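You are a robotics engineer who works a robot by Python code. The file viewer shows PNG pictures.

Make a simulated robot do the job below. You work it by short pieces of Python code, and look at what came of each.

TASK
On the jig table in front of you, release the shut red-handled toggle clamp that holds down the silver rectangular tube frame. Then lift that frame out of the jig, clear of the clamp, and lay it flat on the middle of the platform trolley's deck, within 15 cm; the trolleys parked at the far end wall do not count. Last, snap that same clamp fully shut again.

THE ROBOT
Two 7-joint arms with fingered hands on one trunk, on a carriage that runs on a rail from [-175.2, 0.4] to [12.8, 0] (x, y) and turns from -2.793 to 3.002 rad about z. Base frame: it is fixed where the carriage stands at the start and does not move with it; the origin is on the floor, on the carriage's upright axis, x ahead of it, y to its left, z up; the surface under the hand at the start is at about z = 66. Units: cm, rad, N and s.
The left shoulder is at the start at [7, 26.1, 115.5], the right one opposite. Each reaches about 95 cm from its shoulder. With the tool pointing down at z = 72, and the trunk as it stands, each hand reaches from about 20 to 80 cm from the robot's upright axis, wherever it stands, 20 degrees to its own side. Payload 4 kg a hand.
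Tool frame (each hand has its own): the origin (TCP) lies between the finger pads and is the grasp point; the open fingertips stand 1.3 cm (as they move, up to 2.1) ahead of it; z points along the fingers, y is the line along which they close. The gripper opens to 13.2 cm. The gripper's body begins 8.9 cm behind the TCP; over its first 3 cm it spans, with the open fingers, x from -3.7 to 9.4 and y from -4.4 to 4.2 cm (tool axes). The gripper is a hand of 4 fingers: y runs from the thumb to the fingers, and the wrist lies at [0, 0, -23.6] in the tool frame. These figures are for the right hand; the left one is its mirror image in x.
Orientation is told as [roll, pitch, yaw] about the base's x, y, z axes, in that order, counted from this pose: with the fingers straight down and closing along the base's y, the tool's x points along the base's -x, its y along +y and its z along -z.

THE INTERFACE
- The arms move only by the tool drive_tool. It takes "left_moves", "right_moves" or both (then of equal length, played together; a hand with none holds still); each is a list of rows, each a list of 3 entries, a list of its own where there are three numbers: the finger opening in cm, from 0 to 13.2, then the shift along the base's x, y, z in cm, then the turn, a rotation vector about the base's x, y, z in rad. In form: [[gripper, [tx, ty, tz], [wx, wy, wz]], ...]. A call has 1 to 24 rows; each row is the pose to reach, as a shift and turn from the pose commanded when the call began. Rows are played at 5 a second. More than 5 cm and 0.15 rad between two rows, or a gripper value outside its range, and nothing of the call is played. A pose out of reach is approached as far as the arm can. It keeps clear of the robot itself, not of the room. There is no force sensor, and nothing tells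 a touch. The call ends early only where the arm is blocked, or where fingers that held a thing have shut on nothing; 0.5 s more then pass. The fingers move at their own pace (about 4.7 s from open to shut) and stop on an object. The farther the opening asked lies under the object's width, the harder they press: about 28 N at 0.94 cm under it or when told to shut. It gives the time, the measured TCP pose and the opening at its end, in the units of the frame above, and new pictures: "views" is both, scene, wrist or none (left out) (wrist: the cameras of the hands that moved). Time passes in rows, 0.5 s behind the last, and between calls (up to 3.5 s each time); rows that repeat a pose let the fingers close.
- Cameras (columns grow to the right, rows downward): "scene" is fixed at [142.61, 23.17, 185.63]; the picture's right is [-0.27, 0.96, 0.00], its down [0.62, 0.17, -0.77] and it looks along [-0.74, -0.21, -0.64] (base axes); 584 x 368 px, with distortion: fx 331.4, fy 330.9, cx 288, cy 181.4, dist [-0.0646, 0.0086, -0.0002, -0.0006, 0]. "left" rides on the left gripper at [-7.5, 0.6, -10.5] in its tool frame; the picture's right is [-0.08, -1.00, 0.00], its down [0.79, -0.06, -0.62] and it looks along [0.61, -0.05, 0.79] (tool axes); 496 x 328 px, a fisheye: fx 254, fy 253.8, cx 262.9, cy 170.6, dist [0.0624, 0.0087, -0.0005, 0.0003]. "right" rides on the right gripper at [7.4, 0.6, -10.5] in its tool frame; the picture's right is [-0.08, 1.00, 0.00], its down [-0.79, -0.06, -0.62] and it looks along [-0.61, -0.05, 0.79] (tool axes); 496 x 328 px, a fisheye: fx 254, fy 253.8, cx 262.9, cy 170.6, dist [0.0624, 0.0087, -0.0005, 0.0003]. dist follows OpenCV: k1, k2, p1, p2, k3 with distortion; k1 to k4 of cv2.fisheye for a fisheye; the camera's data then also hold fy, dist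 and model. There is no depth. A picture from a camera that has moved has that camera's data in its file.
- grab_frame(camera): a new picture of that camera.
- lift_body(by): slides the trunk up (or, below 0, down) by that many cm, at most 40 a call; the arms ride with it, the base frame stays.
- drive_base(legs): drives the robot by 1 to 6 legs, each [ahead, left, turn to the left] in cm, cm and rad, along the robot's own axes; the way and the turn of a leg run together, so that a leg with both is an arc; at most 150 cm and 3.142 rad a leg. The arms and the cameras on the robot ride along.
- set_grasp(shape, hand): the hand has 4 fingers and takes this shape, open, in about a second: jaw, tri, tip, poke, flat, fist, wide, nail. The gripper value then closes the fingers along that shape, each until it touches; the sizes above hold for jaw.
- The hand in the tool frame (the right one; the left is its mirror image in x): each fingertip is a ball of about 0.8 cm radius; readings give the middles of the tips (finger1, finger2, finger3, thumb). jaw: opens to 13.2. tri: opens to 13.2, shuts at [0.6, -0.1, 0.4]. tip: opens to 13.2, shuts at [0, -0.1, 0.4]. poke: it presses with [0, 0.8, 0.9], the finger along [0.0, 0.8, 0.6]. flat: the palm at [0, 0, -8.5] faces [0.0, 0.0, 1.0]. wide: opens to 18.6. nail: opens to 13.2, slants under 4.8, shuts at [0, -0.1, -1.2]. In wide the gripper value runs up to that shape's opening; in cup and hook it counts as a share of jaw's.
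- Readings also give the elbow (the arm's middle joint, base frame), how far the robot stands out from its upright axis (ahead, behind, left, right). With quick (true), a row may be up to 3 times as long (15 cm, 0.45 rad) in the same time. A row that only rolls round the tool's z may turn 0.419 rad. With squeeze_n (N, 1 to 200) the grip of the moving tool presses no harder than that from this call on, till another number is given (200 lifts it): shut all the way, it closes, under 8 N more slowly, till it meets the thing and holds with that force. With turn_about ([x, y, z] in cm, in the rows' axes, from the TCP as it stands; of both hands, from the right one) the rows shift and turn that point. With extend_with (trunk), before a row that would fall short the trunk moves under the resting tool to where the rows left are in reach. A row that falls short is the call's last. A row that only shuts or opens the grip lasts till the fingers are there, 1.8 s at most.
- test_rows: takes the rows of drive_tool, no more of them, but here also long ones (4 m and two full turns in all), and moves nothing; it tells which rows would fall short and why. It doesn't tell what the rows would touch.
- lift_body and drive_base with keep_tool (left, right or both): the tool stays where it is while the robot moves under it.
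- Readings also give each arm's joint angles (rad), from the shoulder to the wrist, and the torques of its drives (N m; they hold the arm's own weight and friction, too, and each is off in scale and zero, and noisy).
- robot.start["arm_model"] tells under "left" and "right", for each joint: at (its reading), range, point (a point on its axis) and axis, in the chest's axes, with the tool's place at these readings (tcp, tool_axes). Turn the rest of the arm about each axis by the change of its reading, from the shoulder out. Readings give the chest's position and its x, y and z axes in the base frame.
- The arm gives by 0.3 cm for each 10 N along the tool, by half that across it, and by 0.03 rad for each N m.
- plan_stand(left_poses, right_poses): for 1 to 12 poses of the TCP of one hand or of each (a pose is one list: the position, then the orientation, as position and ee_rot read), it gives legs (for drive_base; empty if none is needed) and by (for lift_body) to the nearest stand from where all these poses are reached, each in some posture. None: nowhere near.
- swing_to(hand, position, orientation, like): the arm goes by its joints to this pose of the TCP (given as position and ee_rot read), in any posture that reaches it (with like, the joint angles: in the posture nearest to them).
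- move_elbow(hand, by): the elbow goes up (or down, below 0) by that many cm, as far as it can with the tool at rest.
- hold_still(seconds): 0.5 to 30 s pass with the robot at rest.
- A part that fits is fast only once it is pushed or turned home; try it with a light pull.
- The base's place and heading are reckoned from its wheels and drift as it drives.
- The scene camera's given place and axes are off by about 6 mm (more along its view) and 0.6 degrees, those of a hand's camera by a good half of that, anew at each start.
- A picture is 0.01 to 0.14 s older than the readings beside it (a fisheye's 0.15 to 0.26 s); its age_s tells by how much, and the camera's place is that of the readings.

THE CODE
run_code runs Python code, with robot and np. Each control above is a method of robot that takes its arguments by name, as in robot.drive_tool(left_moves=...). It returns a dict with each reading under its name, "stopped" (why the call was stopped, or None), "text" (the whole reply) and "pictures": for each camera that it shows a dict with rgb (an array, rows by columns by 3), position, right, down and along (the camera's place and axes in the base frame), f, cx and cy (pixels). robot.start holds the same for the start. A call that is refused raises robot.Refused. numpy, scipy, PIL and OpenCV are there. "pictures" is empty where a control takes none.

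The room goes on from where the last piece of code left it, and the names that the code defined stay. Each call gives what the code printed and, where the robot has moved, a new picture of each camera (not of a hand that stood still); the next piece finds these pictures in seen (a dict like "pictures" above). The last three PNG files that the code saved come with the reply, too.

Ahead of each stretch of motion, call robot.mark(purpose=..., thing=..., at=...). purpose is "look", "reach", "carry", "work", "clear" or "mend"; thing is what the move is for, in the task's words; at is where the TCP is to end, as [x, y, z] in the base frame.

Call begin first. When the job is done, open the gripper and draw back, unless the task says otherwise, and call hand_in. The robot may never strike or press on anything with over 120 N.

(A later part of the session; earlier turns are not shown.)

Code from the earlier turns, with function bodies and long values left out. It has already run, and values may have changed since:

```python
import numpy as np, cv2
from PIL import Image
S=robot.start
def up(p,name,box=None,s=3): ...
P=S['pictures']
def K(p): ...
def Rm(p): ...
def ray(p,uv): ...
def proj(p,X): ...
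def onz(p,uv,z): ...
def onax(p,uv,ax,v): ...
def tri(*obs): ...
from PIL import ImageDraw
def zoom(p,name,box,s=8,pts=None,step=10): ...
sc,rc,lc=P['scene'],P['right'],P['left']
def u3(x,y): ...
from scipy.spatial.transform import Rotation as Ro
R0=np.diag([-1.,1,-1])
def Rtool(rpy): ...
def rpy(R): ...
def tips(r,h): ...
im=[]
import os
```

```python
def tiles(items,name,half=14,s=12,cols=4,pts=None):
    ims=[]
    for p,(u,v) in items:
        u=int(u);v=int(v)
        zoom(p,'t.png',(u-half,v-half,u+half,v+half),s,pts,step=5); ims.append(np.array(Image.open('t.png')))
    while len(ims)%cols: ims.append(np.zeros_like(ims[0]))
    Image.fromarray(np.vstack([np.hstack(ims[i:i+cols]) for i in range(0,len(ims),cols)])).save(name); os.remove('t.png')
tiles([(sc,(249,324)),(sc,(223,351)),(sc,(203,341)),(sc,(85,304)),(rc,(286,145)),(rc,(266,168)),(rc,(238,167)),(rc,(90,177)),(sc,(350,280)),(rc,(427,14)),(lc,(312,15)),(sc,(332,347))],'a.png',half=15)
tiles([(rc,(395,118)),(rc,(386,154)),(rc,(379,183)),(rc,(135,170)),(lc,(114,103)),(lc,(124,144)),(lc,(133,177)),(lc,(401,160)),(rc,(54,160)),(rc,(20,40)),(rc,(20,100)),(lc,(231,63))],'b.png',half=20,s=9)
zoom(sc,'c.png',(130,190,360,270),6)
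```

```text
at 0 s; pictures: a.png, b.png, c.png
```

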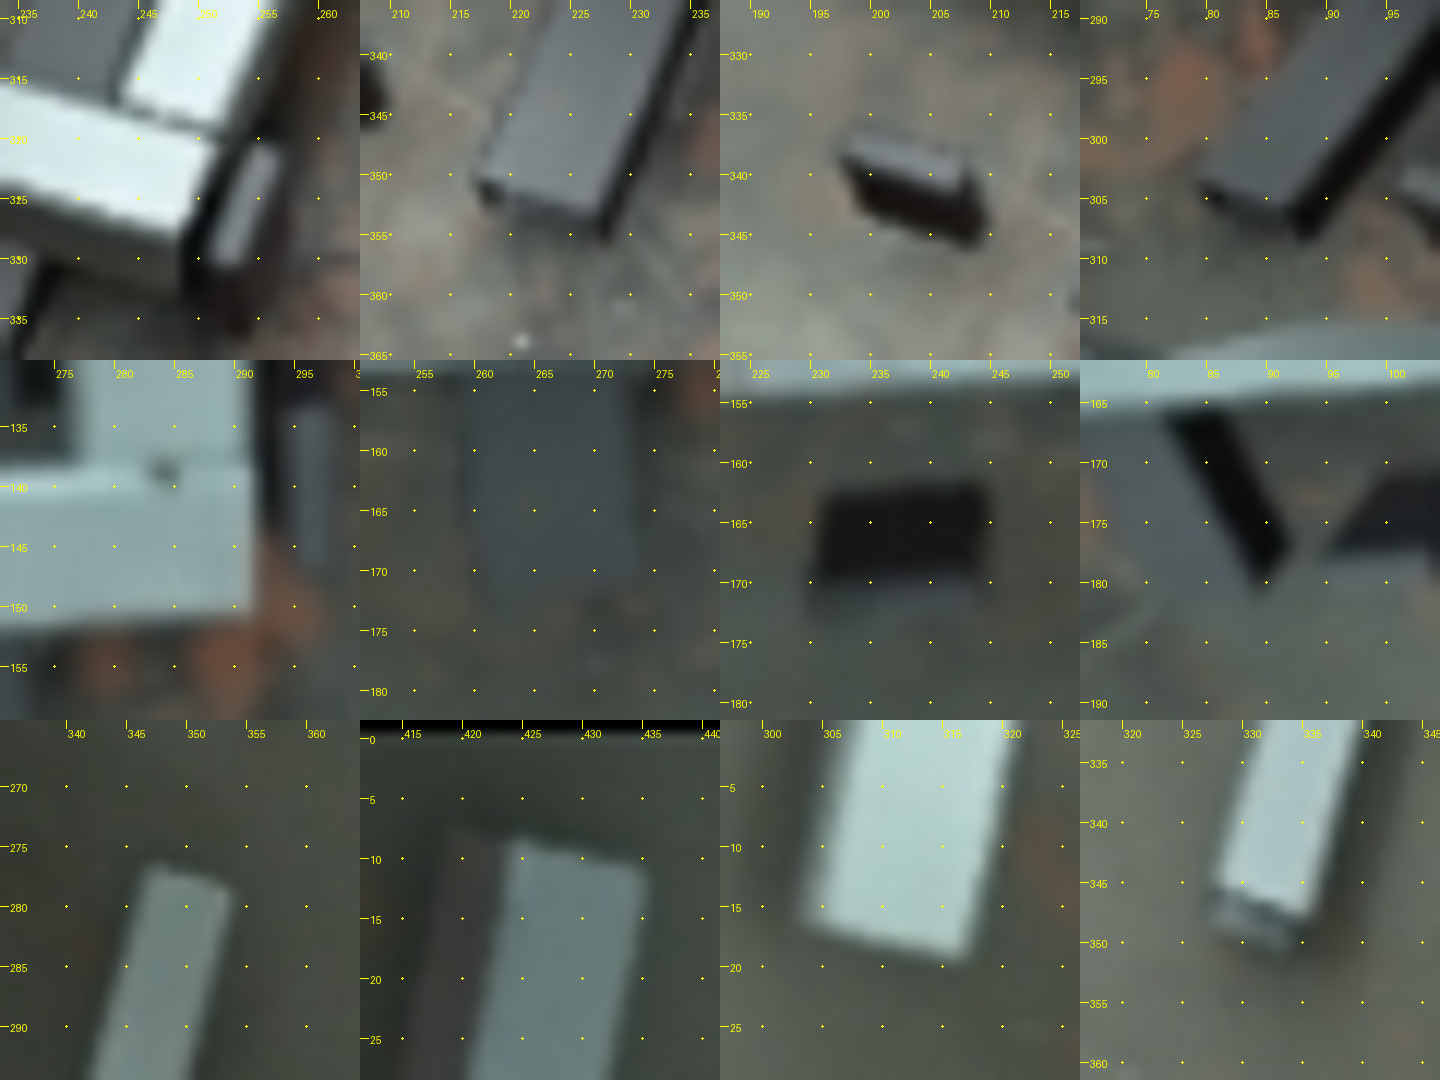

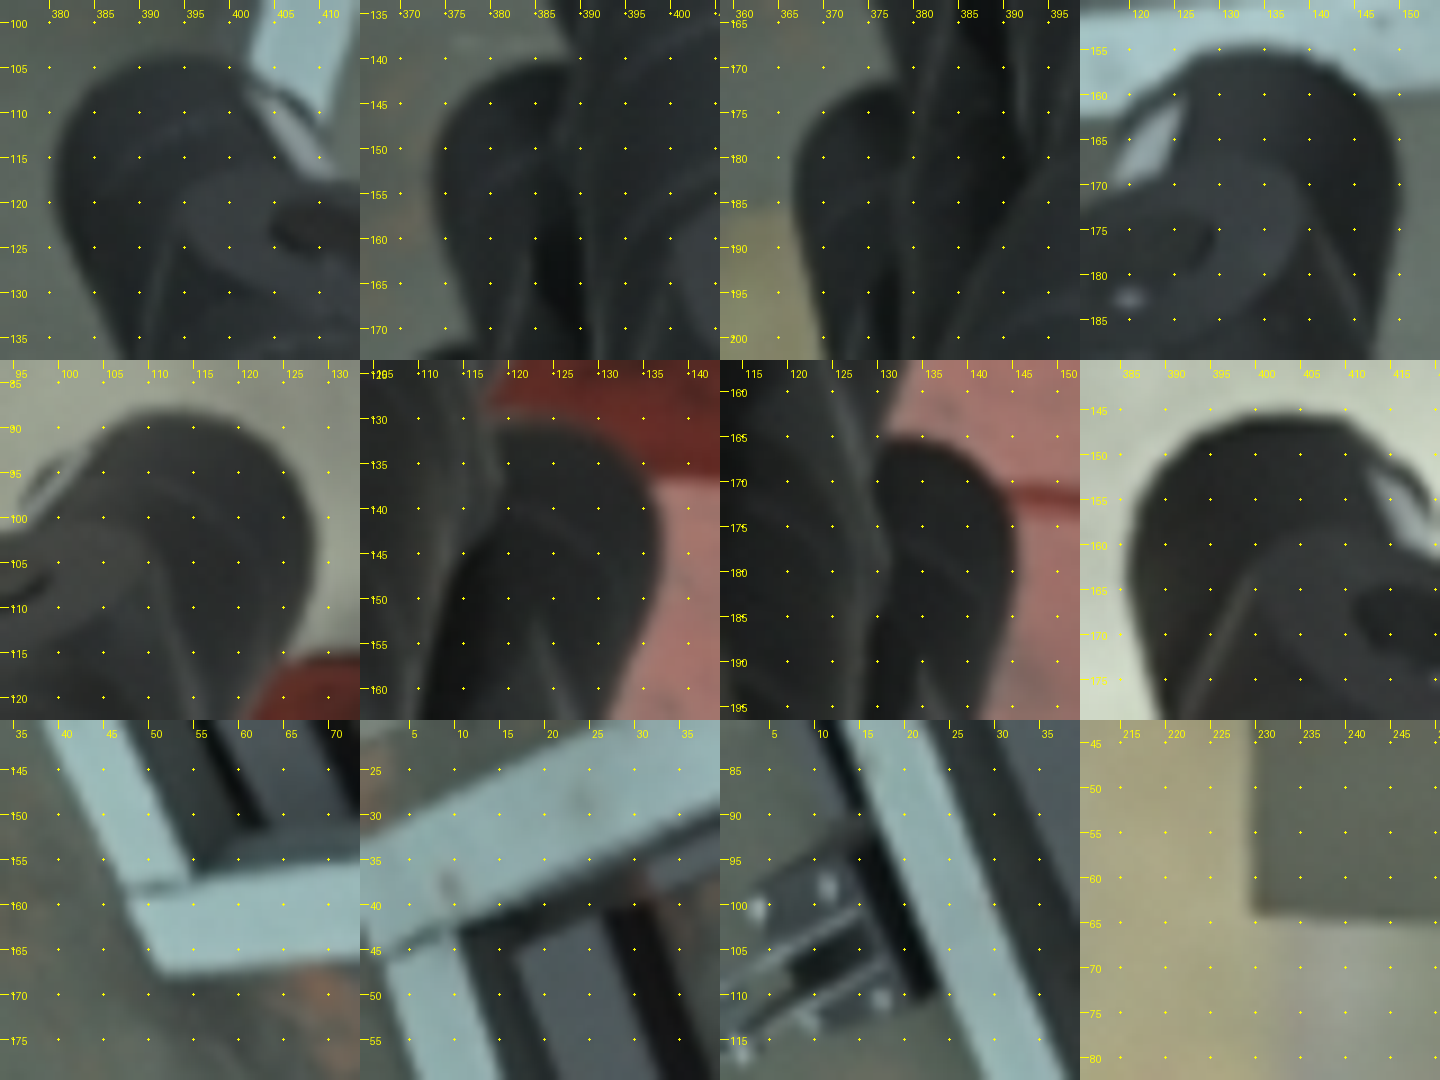

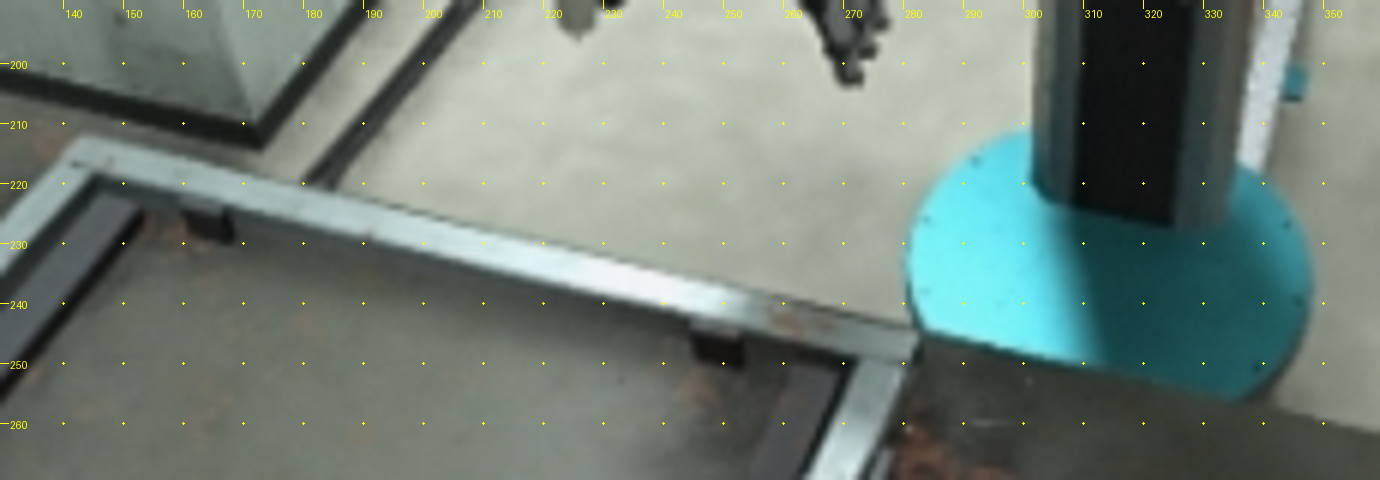

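```python
from scipy.optimize import least_squares
np.set_printoptions(precision=2,suppress=True,linewidth=150)
CAL={'scene':np.zeros(6),'right':np.zeros(6),'left':np.zeros(6)}
def cal(p,name,c=None):
    c=CAL[name] if c is None else c
    R=Rm(p); U,_,Vt=np.linalg.svd(R); R=U@Vt
    q=dict(p); q['position']=np.array(p['position'])+R@c[:3]; R2=R@Ro.from_rotvec(np.radians(c[3:])).as_matrix()
    q['right'],q['down'],q['along']=R2.T; return q
V={'s0':(sc,'scene'),'r0':(rc,'right'),'l0':(lc,'left')}
nomR=np.array([[2.3,7.4,.5],[0,7.4,.5],[-2.3,7.4,.5],[0,-7.6,.4]]); nomL=nomR*[-1,1,1]
tR=np.array(S['right_position'])+nomR@Rtool(S['right_ee_rot']).T; tL=np.array(S['left_position'])+nomL@Rtool(S['left_ee_rot']).T
known=[('r0',tR[0],(395.5,118.5),1.5),('r0',tR[1],(387,154),1.5),('r0',tR[2],(378.7,183.7),1.5),('r0',tR[3],(133.7,171),1.5),
('l0',tL[0],(113.6,103),1.5),('l0',tL[1],(123.7,144),1.5),('l0',tL[2],(133.2,177),1.5),('l0',tL[3],(402.3,162),1.5),
('s0',tR[3],(231.3,188.7),.8),('s0',tR[2],(270.9,201.7),.8),('s0',tR[1],(273.2,197),.8),('s0',tR[0],(275.2,192.3),.8),('s0',tL[3],(372.2,194.9),.8),('s0',tL[0],(418.9,208),.8)]
free={'htip':[('s0',(318,283.8)),('r0',(392.8,64.6))],'red0':[('s0',(299.5,280.6)),('r0',(358,62.8))],
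'spin':[('s0',(264,270.6)),('r0',(284.5,65)),('l0',(486,4))],'bolt_f':[('s0',(276.3,286.3)),('r0',(308.5,66.5))],'bolt_n':[('l0',(444.8,2.3)),('r0',(308.8,47.8))],
'pin1':[('s0',(281.8,279.8)),('r0',(322.3,69))],
'spot':[('r0',(283,34)),('l0',(459.6,22.5)),('s0',(270.5,268.8))],
'stop1':[('r0',(295.6,29)),('l0',(451.2,24)),('s0',(276.4,268))],'stop2':[('r0',(296.2,140)),('s0',(253.9,325.6))],'stop3':[('r0',(237,172)),('s0',(203,339))],
'tubeA':[('s0',(353.8,278.3)),('r0',(435.4,10.8)),('l0',(304,16.5))],'tubeB':[('s0',(346.6,276.4)),('r0',(424,8.2)),('l0',(317.2,19.6))],
'tab':[('s0',(389.5,268.2)),('l0',(229.4,64))],
'railR':[('s0',(86.8,306)),('r0',(89.5,181.5))],
'hT1':[('s0',(440.5,175.7)),('l0',(156,259))],'hT2':[('s0',(534,192)),('l0',(33.5,237.5))],'cross':[('s0',(418,224.5)),('l0',(189.5,174.2))],
'lowc':[('s0',(397.7,271)),('l0',(213.5,119))],
'ob1':[('s0',(113,234.7)),('r0',(11.5,98))],'ob2':[('s0',(107,241)),('r0',(17.5,110.5))],
}
# frame: (sx,sy,inner_x,inner_y)
fobs=[('s0',(1,1,0,0),(248.5,328.2)),('r0',(1,1,0,0),(291.6,150.6)),('s0',(1,1,1,1),(243,317.3)),('r0',(1,1,1,1),(277,138.6)),
('s0',(1,-1,0,0),(81,276)),('r0',(1,-1,0,0),(51.3,168)),('s0',(1,-1,1,1),(95,272.2)),('r0',(1,-1,1,1),(55,157.5)),
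('s0',(-1,-1,0,0),(143,211.8)),('s0',(-1,-1,1,1),(145,218.3)),('r0',(-1,-1,1,1),(10.3,42.6)),
('s0',(-1,1,0,0),(283,244.7)),('l0',(-1,1,0,0),(433,80.6)),('l0',(-1,1,1,1),(449.6,70.5)),('s0',(-1,1,1,1),(272.7,249))]
tobs=[('s0',(1,-1),(405.3,251)),('l0',(1,-1),(206.3,139.3)),('s0',(1,1),(494.7,269.3)),('s0',(-1,1),(476.6,186.8)),('l0',(-1,-1),(214.5,245.3))]
def rz(a): return Ro.from_euler('z',a).as_matrix()
def fpt(f,k): return np.array(f[:3])+rz(f[3])@np.array([k[0]*(f[4]/2-k[2]*f[6]),k[1]*(f[5]/2-k[3]*f[6]),0])
def tpt(f,k): return np.array(f[:3])+rz(f[3])@np.array([k[0]*f[4]/2,k[1]*f[5]/2,0])
def solve(extra=None):
    names=list(free)
    x0=np.concatenate([np.zeros(18),[71.5,-42,71,0,41,73,3.3],[-37,83,27,0,78,50]]+[tri(*[(V[v][0],uv) for v,uv in free[n]])[0] for n in names])
    def res(x):
        C={'scene':x[:6],'right':x[6:12],'left':x[12:18]}
        cams={k:cal(p,n,C[n]) for k,(p,n) in V.items()}
        r=[C['scene']/[.45,.45,.8,.4,.4,.4],C['right']/[.25,.25,.4,.25,.25,.25],C['left']/[.25,.25,.4,.25,.25,.25]]
        for v,X,uv,s in known: r.append((proj(cams[v],X)[0]-uv)/s)
        for v,k,uv in fobs: r.append((proj(cams[v],fpt(x[18:25],k))[0]-uv)/(.6 if v in('s0','r0','l0') else 1.2))
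        for v,k,uv in tobs: r.append((proj(cams[v],tpt(x[25:31],k))[0]-uv)/.6)
        pts={n:x[31+3*i:34+3*i] for i,n in enumerate(names)}
        for n in names:
            for v,uv in free[n]: r.append((proj(cams[v],pts[n])[0]-uv)/(.7 if v in('s0','r0','l0') else 1.2))
        r.append([(pts['hT1'][2]-pts['hT2'][2])/.1,(pts['tubeA'][2]-pts['tubeB'][2])/.05,(pts['spot'][2]-x[20])/.05,(pts['stop1'][2]-pts['stop2'][2])/.05,(pts['bolt_f'][2]-pts['bolt_n'][2])/.05,(pts['ob1'][2]-pts['bolt_n'][2])/.1,(pts['ob2'][2]-pts['bolt_n'][2])/.1])
        return np.concatenate(r)
    o=least_squares(res,x0,loss='soft_l1'); x=o.x; sd=np.sqrt(np.diag(np.linalg.inv(o.jac.T@o.jac)))
    CAL.update({'scene':x[:6],'right':x[6:12],'left':x[12:18]})
    print('cost',o.cost,len(o.fun)-len(x),CAL); print('frame',x[18:25],np.degrees(x[21]),sd[18:25]); print('trolley',x[25:31],np.degrees(x[28]),sd[25:31])
    pts={n:x[31+3*i:34+3*i] for i,n in enumerate(names)}
    for i,n in enumerate(names): print(n,pts[n],sd[31+3*i:34+3*i])
    return x[18:25],x[25:31],pts
F,T,pts=solve()
s0,r0,l0=cal(sc,'scene'),cal(rc,'right'),cal(lc,'left')
```

```text
cost 51.0683775906962 92 {'scene': array([-0.08,  0.2 ,  0.49,  0.68, -0.19, -0.31]), 'right': array([ 0.14, -0.13, -0.73,  0.68,  0.19, -0.06]), 'left': array([-0.01, -0.06,  0.67, -0.56, -0.17,  0.35])}
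frame [ 70.32 -42.51  70.38  -0.02  42.16  74.2    3.62] -1.0681531313182857 [0.28 0.3  0.3  0.   0.3  0.47 0.13]
trolley [-30.76  80.05  34.11  -0.01  74.74  49.56] -0.47156649919183247 [2.17 0.81 1.89 0.01 1.52 0.75]
htip [69.46 14.31 75.88] [0.23 0.22 0.38]
red0 [69.44  7.15 75.11] [0.24 0.21 0.4 ]
spin [69.42 -7.36 76.04] [0.24 0.17 0.33]
bolt_f [71.34 -1.86 70.  ] [0.26 0.19 0.32]
bolt_n [67.38 -1.79 70.  ] [0.25 0.18 0.32]
pin1 [70.75  0.17 74.57] [0.24 0.18 0.41]
spot [64.28 -6.9  70.38] [0.25 0.18 0.3 ]
stop1 [63.35 -4.48 70.54] [0.25 0.18 0.35]
stop2 [89.22 -4.71 70.53] [0.35 0.22 0.35]
stop3 [ 98.72 -20.56  69.23] [0.34 0.27 0.45]
tubeA [58.26 27.27 68.6 ] [0.25 0.18 0.31]
tubeB [58.01 24.42 68.6 ] [0.25 0.19 0.31]
tab [46.43 41.93 65.46] [0.41 0.24 0.86]
railR [100.   -70.76  67.85] [0.4  0.55 0.52]
hT1 [ 3.76 59.5  88.81] [1.01 0.43 0.65]
hT2 [  4.29 101.65  88.81] [0.92 0.86 0.64]
cross [ 5.68 56.94 55.96] [2.6  0.91 2.81]
lowc [ 4.51 55.43 12.17] [1.87 0.67 2.75]
ob1 [ 66.77 -83.18  69.99] [0.39 0.61 0.33]
ob2 [ 70.86 -83.23  69.98] [0.39 0.62 0.33]
at 0 s; pictures: none, as the robot has not moved
```

```python
def ortho(p,O,a,b,ra,rb,s=10,step=5):
    # image columns along a (ra[0]->ra[1]), rows along b (rb[0]->rb[1])
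    na=int(abs(ra[1]-ra[0])*s); nb=int(abs(rb[1]-rb[0])*s)
    A,B=np.meshgrid(np.linspace(*ra,na),np.linspace(*rb,nb))
    X=np.array(O,float)+A[...,None]*np.array(a,float)+B[...,None]*np.array(b,float)
    uv=proj(p,X.reshape(-1,3)).reshape(nb,na,2).astype(np.float32)
    im=Image.fromarray(cv2.remap(p['rgb'],uv[...,0],uv[...,1],cv2.INTER_CUBIC)); d=ImageDraw.Draw(im)
    for u in np.arange(np.ceil(min(ra)/step)*step,max(ra),step):
        x=(u-ra[0])/(ra[1]-ra[0])*(na-1); d.text((x,0),'%g'%u,fill='yellow')
        for v in np.arange(np.ceil(min(rb)/step)*step,max(rb),step):
            y=(v-rb[0])/(rb[1]-rb[0])*(nb-1); d.ellipse([x-1,y-1,x+1,y+1],fill='yellow'); d.text((0,y),'%g'%v,fill='yellow')
    return np.array(im)
ex,ey,ez=np.eye(3)
Image.fromarray(np.vstack([ortho(p,[0,0,70.5],ey,ex,(20,-95),(103,45),11) for p in (s0,r0)])).save('a.png')
Image.fromarray(np.hstack([ortho(s0,[68.8,0,0],ey,ez,(-72,-102),(92,64),25,2),ortho(s0,[69.4,0,0],ey,ez,(-13,17),(92,64),25,2)])).save('b.png')
for n,uv in dict(tipc=(83.2,212),red0=(92.8,222.3),spin=(94.5,218.3),pad=(103.5,221)).items(): print(n,onax(s0,uv,0,68.7))
for n,uv in dict(p1=(101.6,232.4),p2=(97.2,231),p3=(95,227.2)).items(): print(n,onax(s0,uv,0,70.1))
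for n,uv in dict(p1=(281.8,279.8),p2=(287.6,281.5),p3=(293,280.8)).items(): print(n,onax(s0,uv,0,70.7))
for n,uv in dict(p1=(322.6,55.5),p2=(335.3,55.3),p3=(346,58.5),p2f=(334,69)).items(): print(n,onz(r0,uv,74.5))
print('cabinet',onz(s0,(173,214),0),onz(s0,u3(605,540),0),onz(s0,u3(140,555),0))
```

```text
tipc [ 68.7  -92.23  83.98]
red0 [ 68.7  -89.55  78.24]
spin [ 68.7  -87.1   81.52]
pad [ 68.7  -82.3   81.24]
p1 [ 70.1  -85.16  74.38]
p2 [ 70.1  -87.55  74.56]
p3 [ 70.1  -87.67  77.03]
p1 [70.7   0.23 74.55]
p2 [70.7   2.58 74.37]
p3 [70.7   4.73 75.72]
p1 [68.07  0.17 74.5 ]
p2 [68.07  2.68 74.5 ]
p3 [68.72  4.86 74.5 ]
p2f [70.82  2.53 74.5 ]
cabinet [ -11.58 -115.68    0.  ] [ -57.32 -114.33    0.  ] [ -11.43 -247.21    0.  ]
at 0 s; pictures: a.png, b.png
```

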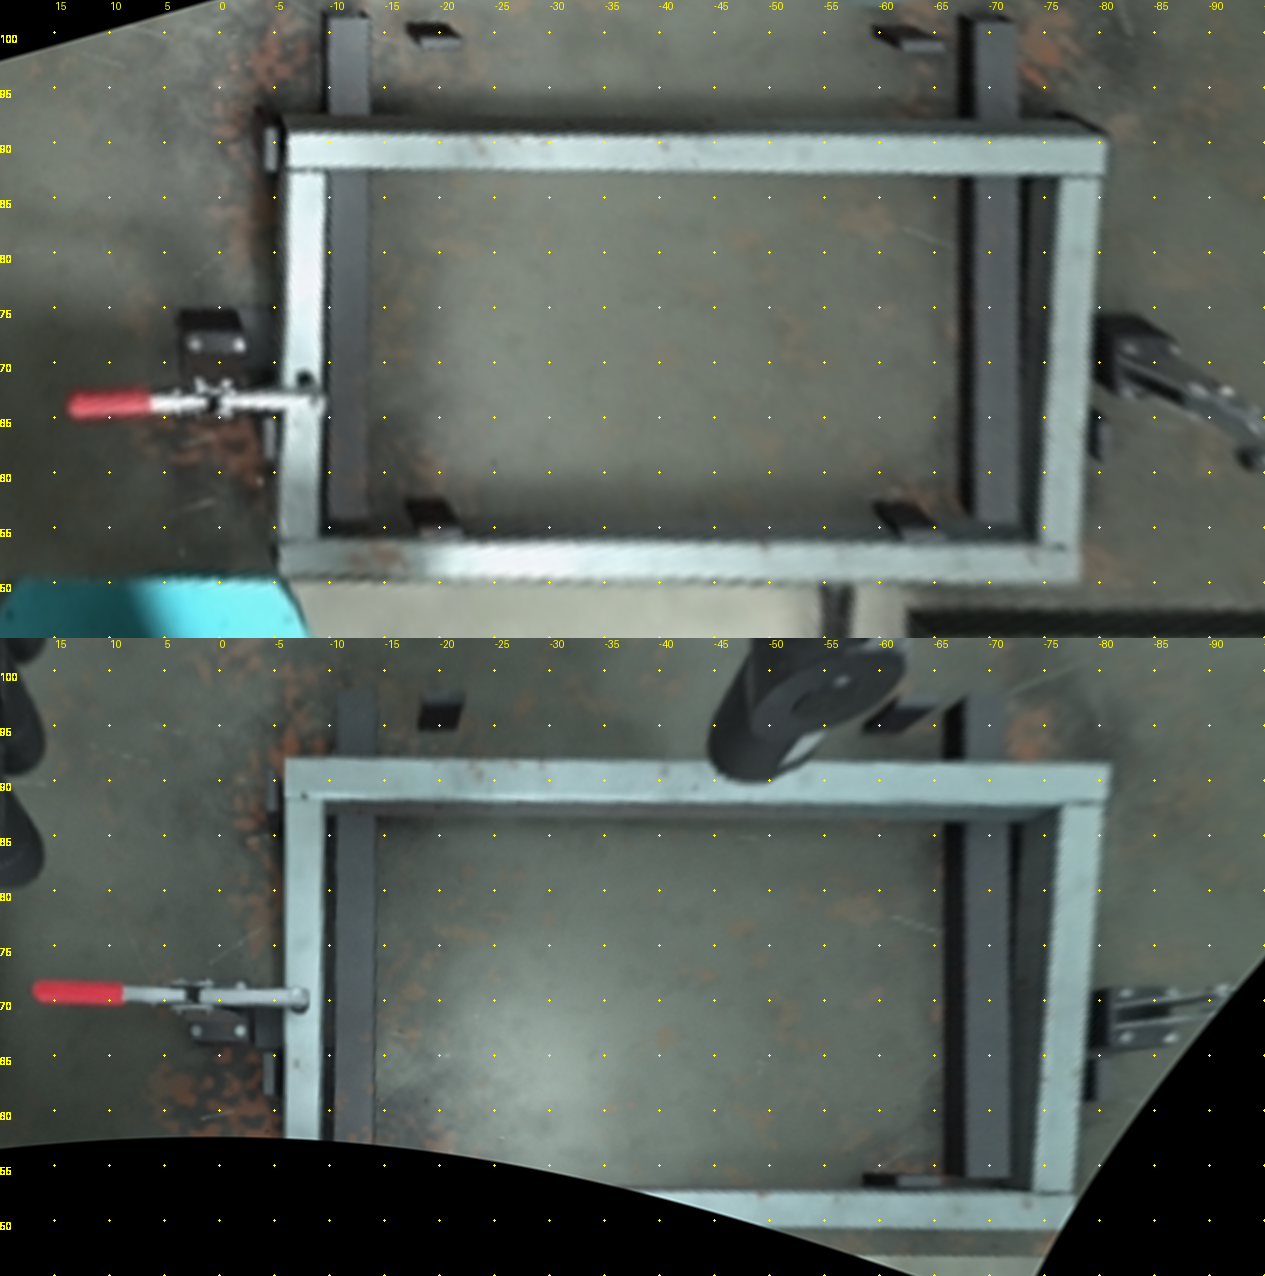

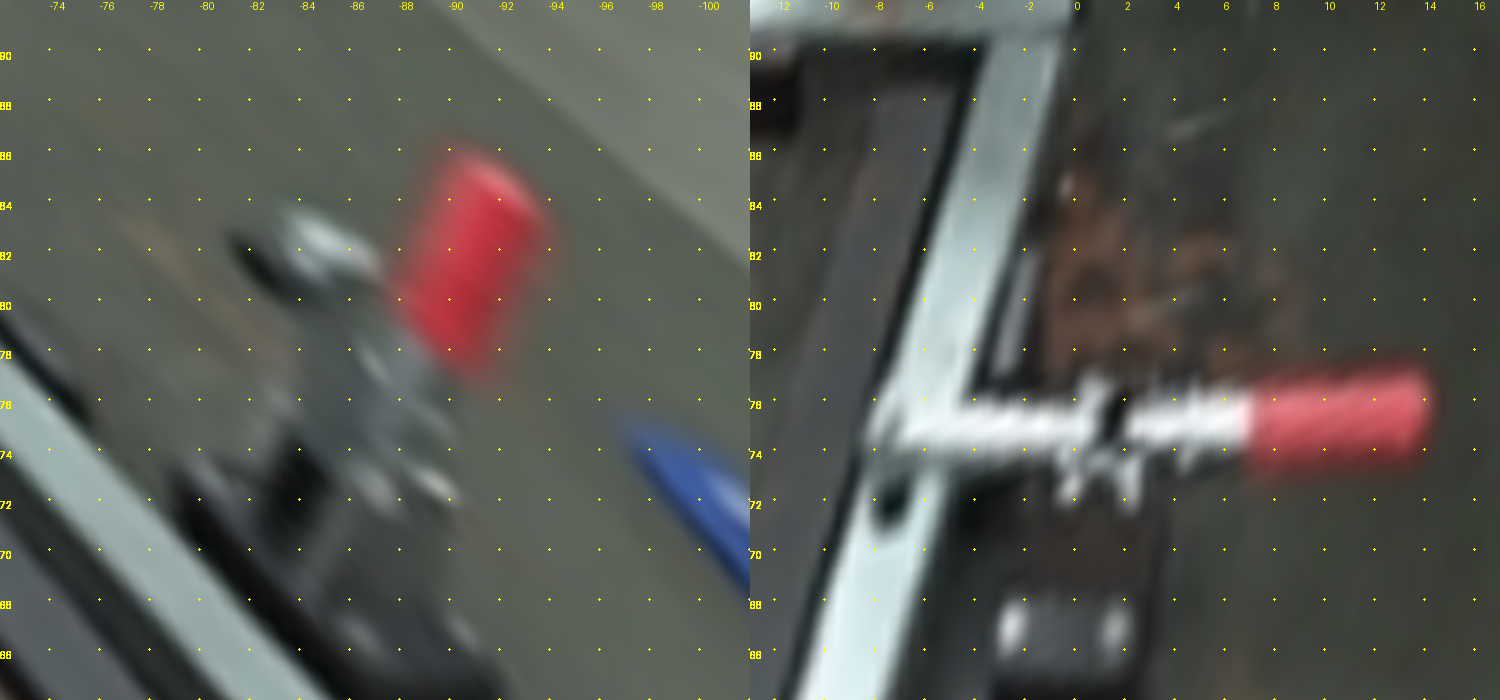

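```python
AM=S['arm_model']
def fk(h,q):
    m=AM[h]; R=np.eye(3); t=np.zeros(3); P_=[]
    for i in range(7):
        p=np.array(m['point'][i]); a=np.array(m['axis'][i]); a/=np.linalg.norm(a)
        P_.append(R@p+t)
        Ri=Ro.from_rotvec(a*(q[i]-m['at'][i])).as_matrix(); t=t+R@(p-Ri@p); R=R@Ri
    return R@np.array(m['tcp'])+t, R@np.array(m['tool_axes']).T, np.array(P_)
for e in (0.035,.2,.4,.6,.8,1.0):
    q=np.array(AM['right']['at']); q[3]=e; _,_,J=fk('right',q); print(e,np.linalg.norm(J[5]-J[1]))
def rx(a): return Ro.from_euler('x',a,degrees=True).as_matrix()
def ry(a): return Ro.from_euler('y',a,degrees=True).as_matrix()
def rzd(a): return Ro.from_euler('z',a,degrees=True).as_matrix()
piv=np.array([69.4,2.6,74.5])
def hpose(th,r=8.5,beta=35,back=0):
    R=rx(th-beta)@rzd(90)@R0
    return piv+r*np.array([0,np.cos(np.radians(th)),np.sin(np.radians(th))])-back*R[:,2],R
RL=ry(-15)@rx(7)@R0; RR=rzd(-3)@ry(-15)@rx(-7)@R0
gL=np.array([70.6,-7.7,69.4]); gR=np.array([70.2,-77.2,69.2])
print(RL[:,2],RR[:,2],hpose(6)[1][:,2],hpose(64)[1][:,2])
def ps(p,R): return [float(v) for v in list(p)+list(rpy(R))]
print(robot.plan_stand(left_poses=[ps(*hpose(6)),ps(*hpose(35)),ps(*hpose(64)),ps(gL,RL)],right_poses=[ps(gR+[0,0,15],RR)]*3+[ps(gR,RR)])['text'])
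print(robot.plan_stand(left_poses=[ps(*hpose(6)),ps(*hpose(35)),ps(*hpose(64))])['text'])
Z=rzd(90); c=(gL+gR)/2; tc=np.array([-33,79,36.])
print(robot.plan_stand(left_poses=[ps(tc+Z@(gL-c),Z@RL)],right_poses=[ps(tc+Z@(gR-c),Z@RR)])['text'])
```

```text
0.035 70.81347042459083
0.2 71.54815446343503
0.4 71.78709928704393
0.6 71.31001836718931
0.8 70.12170391080544
1.0 68.23409542944421
[ 0.26  0.12 -0.96] [ 0.25 -0.14 -0.96] [ 0.   -0.48 -0.87] [ 0.    0.48 -0.87]
legs: [[12.53, -0.03, 0.0]]
by: -10.0
legs: [[7.74, -0.02, 0.0], [0.0, 0.0, -0.262]]
by: 0.0
legs: [[-29.76, 0.07, 0.0], [0.0, 0.0, 1.571]]
by: -50.0
at 0 s; pictures: scene
```

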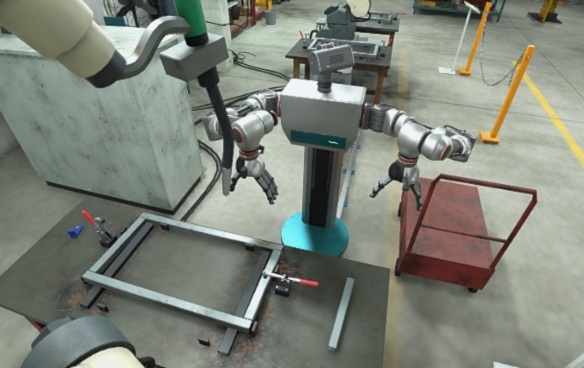

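```python
from scipy.spatial.transform import Slerp
cmd={}; last=S
def sync(r,hands=('left','right')):
    for h in hands: cmd[h]=[np.array(r[h+'_position'],float),Rtool(r[h+'_ee_rot']),cmd[h][2] if h in cmd else 13.2]
sync(S)
def seg(a,b,n=None,ease=True,ds=4.5,da=.135):
    d=np.linalg.norm(b[0]-a[0]); rv=Ro.from_matrix(b[1]@a[1].T).as_rotvec()
    if n is None: n=max(1,int(np.ceil(max(d/ds,np.linalg.norm(rv)/da)))+(1 if ease else 0))
    w=np.ones(n)
    if ease and n>2: w[0]=w[-1]=.5
    return [[a[0]+(b[0]-a[0])*t,Ro.from_rotvec(rv*t).as_matrix()@a[1],a[2]+(b[2]-a[2])*t] for t in np.cumsum(w)/w.sum()]
def rows(h,path):
    p0,Q0,_=cmd[h]
    return [[float(np.clip(g,0,13.2)),[float(v) for v in p-p0],[float(v) for v in Ro.from_matrix(R@Q0.T).as_rotvec()]] for p,R,g in path]
def show(r):
    print('t',r['time'],'stopped',r['stopped'],'base',r['robot x, y, heading'],'chest',r['chest position'])
    for h in('left','right'):
        print(h,r[h+'_position'],r[h+'_ee_rot'],'w',r[h+'_width'],'err',np.array(r[h+'_position'])-cmd[h][0],np.degrees(Ro.from_matrix(Rtool(r[h+'_ee_rot'])@cmd[h][1].T).as_rotvec()))
        print('   q',r[h+'_joint angles'],'tau',r[h+'_joint torques'],'elbow',r[h+'_elbow']); print('   tips',r[h+'_fingertips'])
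LOG=[]
def go(left=None,right=None,test=False,**kw):
    global last
    a={}
    if left: a['left_moves']=rows('left',left)
    if right: a['right_moves']=rows('right',right)
    if test: print(robot.test_rows(**a)['text']); return
    r=robot.drive_tool(**a,**kw); last=r; LOG.append(r)
    if left: cmd['left']=list(left[-1])
    if right: cmd['right']=list(right[-1])
    show(r)
    if r['stopped']: print(r['text'])
    return r
off=np.array([12.3,0,-10])
p,R=hpose(6,back=11)
L=seg(cmd['left'],[p-off,R,6.0],n=16); Rr=seg(cmd['right'],[gR-RR[:,2]*17+[0,1.5,0]-off,RR,7.0],n=16)
go(L,Rr,test=True)
```

```text
every row is in reach
left fingertips at the last pose, as now bent (base frame): [[49.7, 18.2, 93.5], [49.7, 16.2, 94.6], [49.7, 14.1, 95.7], [64.7, 16.2, 94.7]]
right fingertips at the last pose, as now bent (base frame): [[52.2, -66.0, 93.5], [54.4, -66.1, 94.1], [56.6, -66.2, 94.7], [53.2, -80.8, 96.0]]
at 0 s; pictures: scene
```

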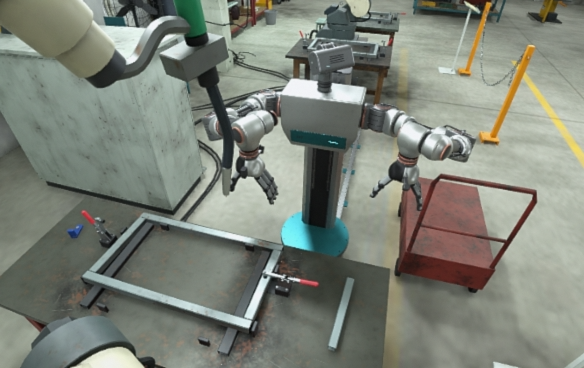

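```python
robot.mark(purpose="reach",thing="red-handled toggle clamp",at=[float(v) for v in hpose(6)[0]])
r=go(L,Rr,views='both')
def grab():
    return {c:robot.grab_frame(camera=c)['pictures'][c] for c in('scene','left','right')}
G1=grab(); R1=r
r=robot.drive_base(legs=[[12.3,0,0]]); last=r; show(r); sync(r); print(r['text'][:300])
G2=grab(); R2=r
up(G1['left'],'a.png',None,3);up(G2['left'],'b.png',None,3);up(G2['right'],'c.png',None,3)
```

```text
t 3.7 stopped None base [0.44, 0.23, 0.001] chest [-0.14, 0.04, 115.48]
left [57.14, 16.33, 94.86] [-0.003, 0.507, 1.565] w 5.29 err [ 0.04 -0.06 -0.15] [-0.05 -0.15 -0.25]
   q [1.529, 0.841, -1.578, 1.562, -1.197, 1.208, 0.637] tau [19.48, -1.73, 8.39, -0.37, 1.17, -0.52, 0.42] elbow [33.98, 51.71, 114.42]
   tips [[-2.37, 3.52, 0.48], [0.0, 3.51, 0.5], [2.31, 3.61, 0.45], [0.03, -3.41, 0.28]]
right [53.69, -73.2, 95.41] [-0.122, -0.263, -0.046] w 7.11 err [ 0.04  0.2  -0.09] [ 0.01 -0.07  0.37]
   q [1.607, 1.461, -1.569, 1.525, 1.419, -1.365, -1.428] tau [10.99, -0.4, 9.71, -0.35, -1.06, 0.23, -0.04] elbow [14.3, -62.93, 115.83]
   tips [[2.35, 4.21, 0.55], [0.05, 4.22, 0.44], [-2.27, 4.22, 0.53], [0.07, -4.62, 0.36]]
t 5.6 stopped None base [12.46, -0.14, -0.003] chest [12.36, -0.02, 115.47]
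left [69.54, 16.3, 95.04] [-0.004, 0.507, 1.565] w 5.91 err [12.44 -0.09  0.03] [-0.05 -0.2  -0.22]
   q [1.531, 0.84, -1.578, 1.56, -1.197, 1.211, 0.635] tau [18.95, -1.29, 8.65, -0.34, 1.0, -0.64, 0.47] elbow [46.69, 51.93, 114.27]
   tips [[-2.29, 3.67, 0.53], [0.07, 3.65, 0.52], [2.24, 3.86, 0.6], [0.02, -3.84, 0.41]]
right [66.25, -73.14, 95.45] [-0.124, -0.263, -0.046] w 7.0 err [12.6   0.26 -0.05] [-0.1  -0.06  0.34]
   q [1.606, 1.461, -1.569, 1.529, 1.415, -1.365, -1.424] tau [11.32, -0.55, 9.7, -0.06, -0.98, 0.38, -0.09] elbow [26.82, -62.64, 115.83]
   tips [[2.3, 4.35, 0.53], [0.0, 4.34, 0.47], [-2.3, 4.31, 0.44], [-0.06, -4.5, 0.3]]
time: 5.6
left_position: [69.54, 16.3, 95.04]
left_ee_rot: [-0.004, 0.507, 1.565]
left_width: 5.91
left_shape: jaw
left_fingertips: [[-2.29, 3.67, 0.53], [0.07, 3.65, 0.52], [2.24, 3.86, 0.6], [0.02, -3.84, 0.41]]
left_joint angles: [1.531, 0.84, -1.578, 1.56, -1.197, 1.211, 0.635]
left_joint torque
at 6 s; pictures: scene, right, left, a.png, b.png, c.png
```

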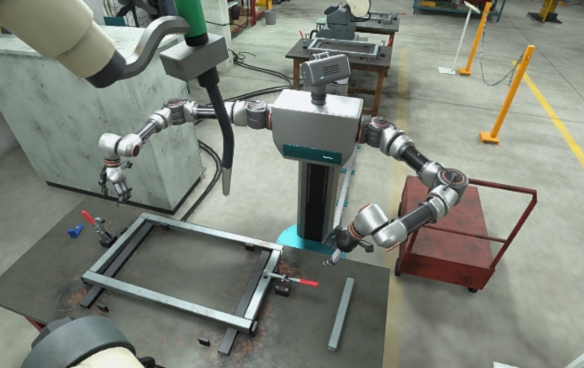

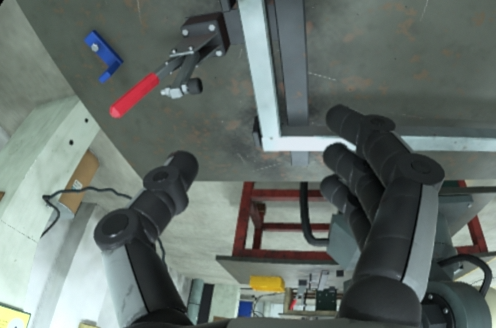

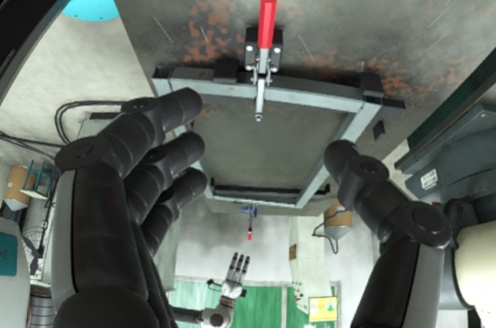

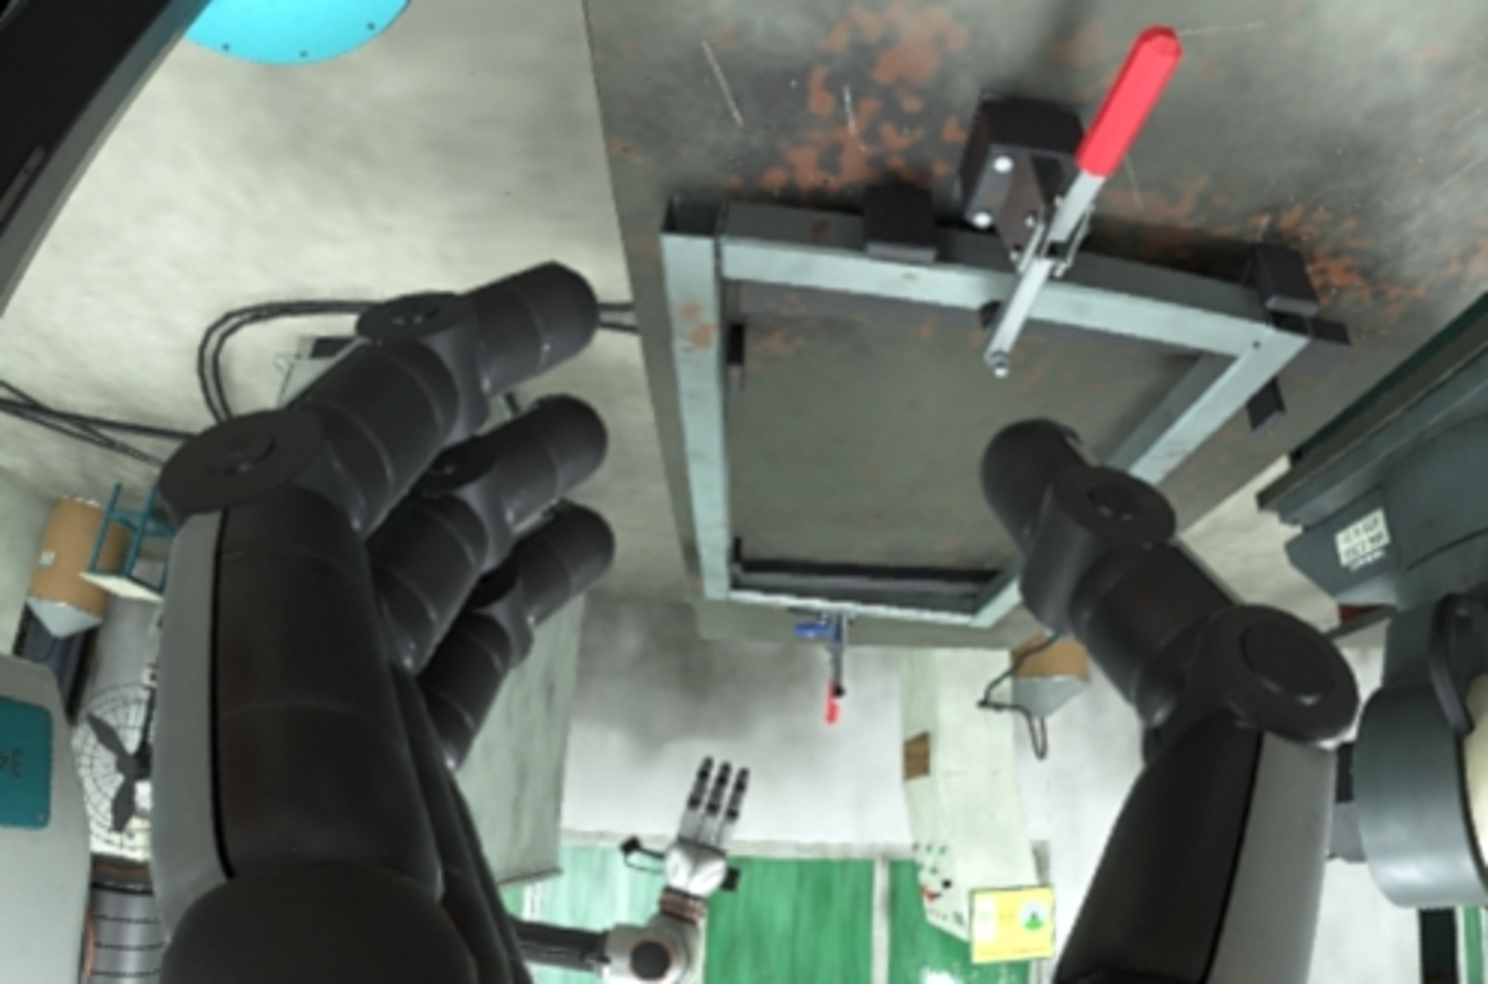

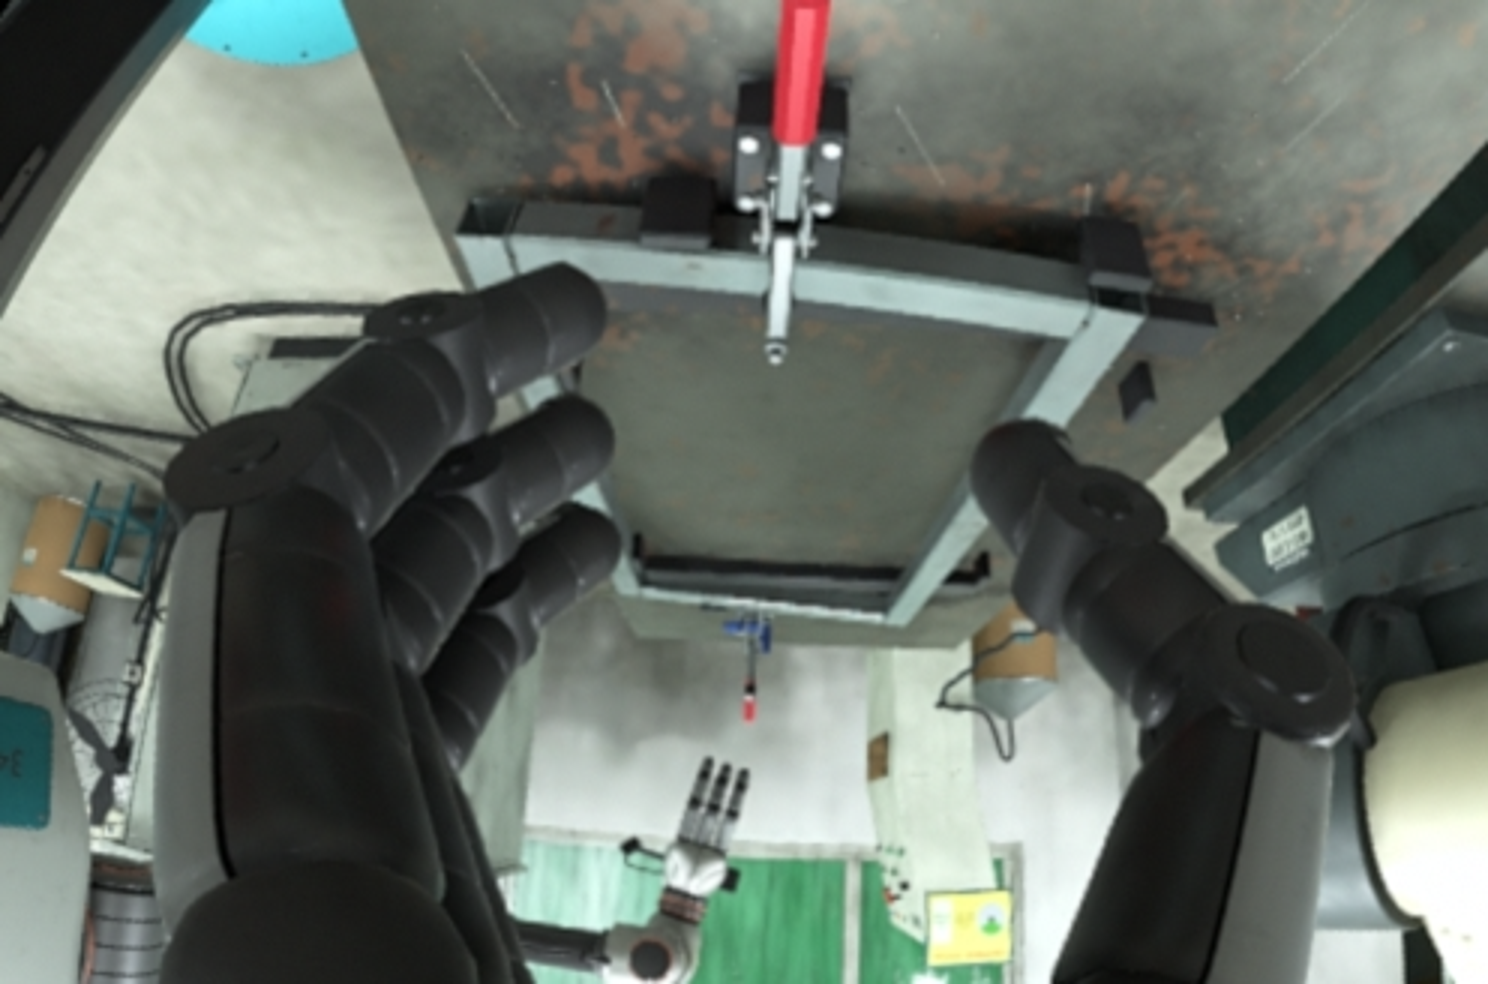

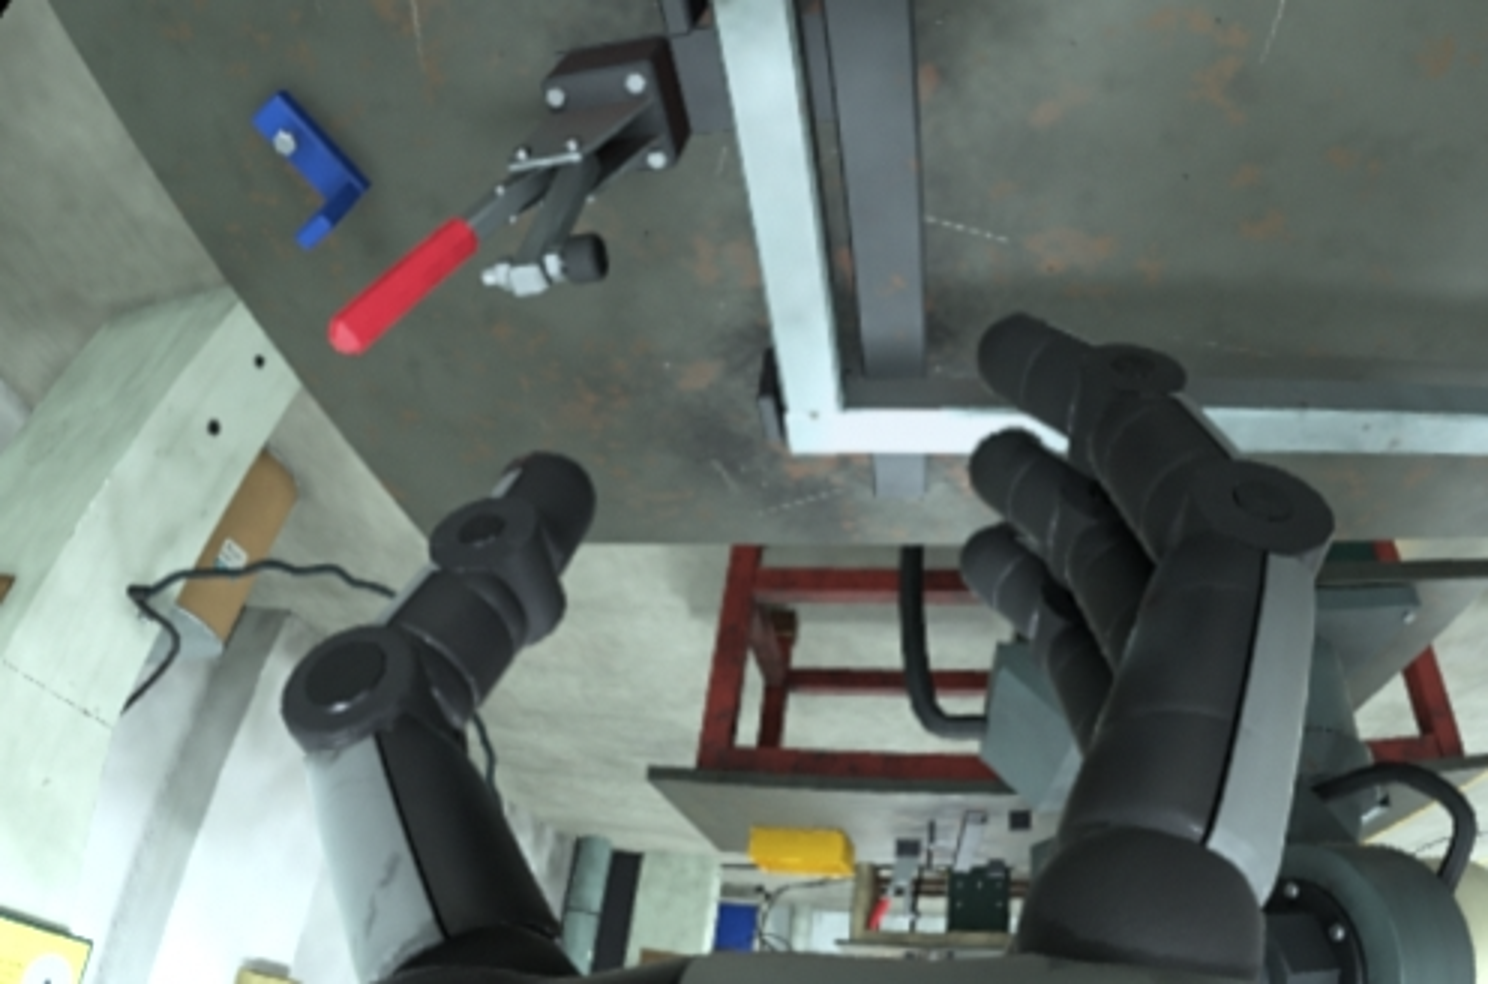

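```python
r=robot.lift_body(by=-10); last=r; sync(r); show(r)
G3=grab(); R3=r
up(G1['right'],'a.png',None,3);up(G3['left'],'b.png',None,3);up(G3['right'],'c.png',None,3)
```

```text
t 7.4 stopped None base [12.47, -0.14, -0.003] chest [12.54, -0.02, 105.49]
left [69.66, 16.43, 85.05] [-0.004, 0.507, 1.565] w 5.91 err [0. 0. 0.] [0. 0. 0.]
   q [1.531, 0.84, -1.578, 1.562, -1.197, 1.211, 0.635] tau [18.41, -1.94, 8.4, -0.52, 1.0, -0.61, 0.38] elbow [46.61, 51.68, 103.99]
   tips [[-2.29, 3.67, 0.53], [0.07, 3.65, 0.52], [2.24, 3.86, 0.6], [0.02, -3.84, 0.41]]
right [66.38, -73.05, 85.5] [-0.124, -0.263, -0.046] w 7.0 err [0. 0. 0.] [0. 0. 0.]
   q [1.6, 1.461, -1.56, 1.529, 1.415, -1.367, -1.424] tau [10.93, -0.68, 9.47, -0.7, -1.08, 0.35, -0.06] elbow [26.94, -62.93, 105.71]
   tips [[2.3, 4.35, 0.53], [0.0, 4.34, 0.47], [-2.3, 4.31, 0.44], [-0.06, -4.5, 0.3]]
at 7 s; pictures: scene, right, left, a.png, b.png, c.png
```

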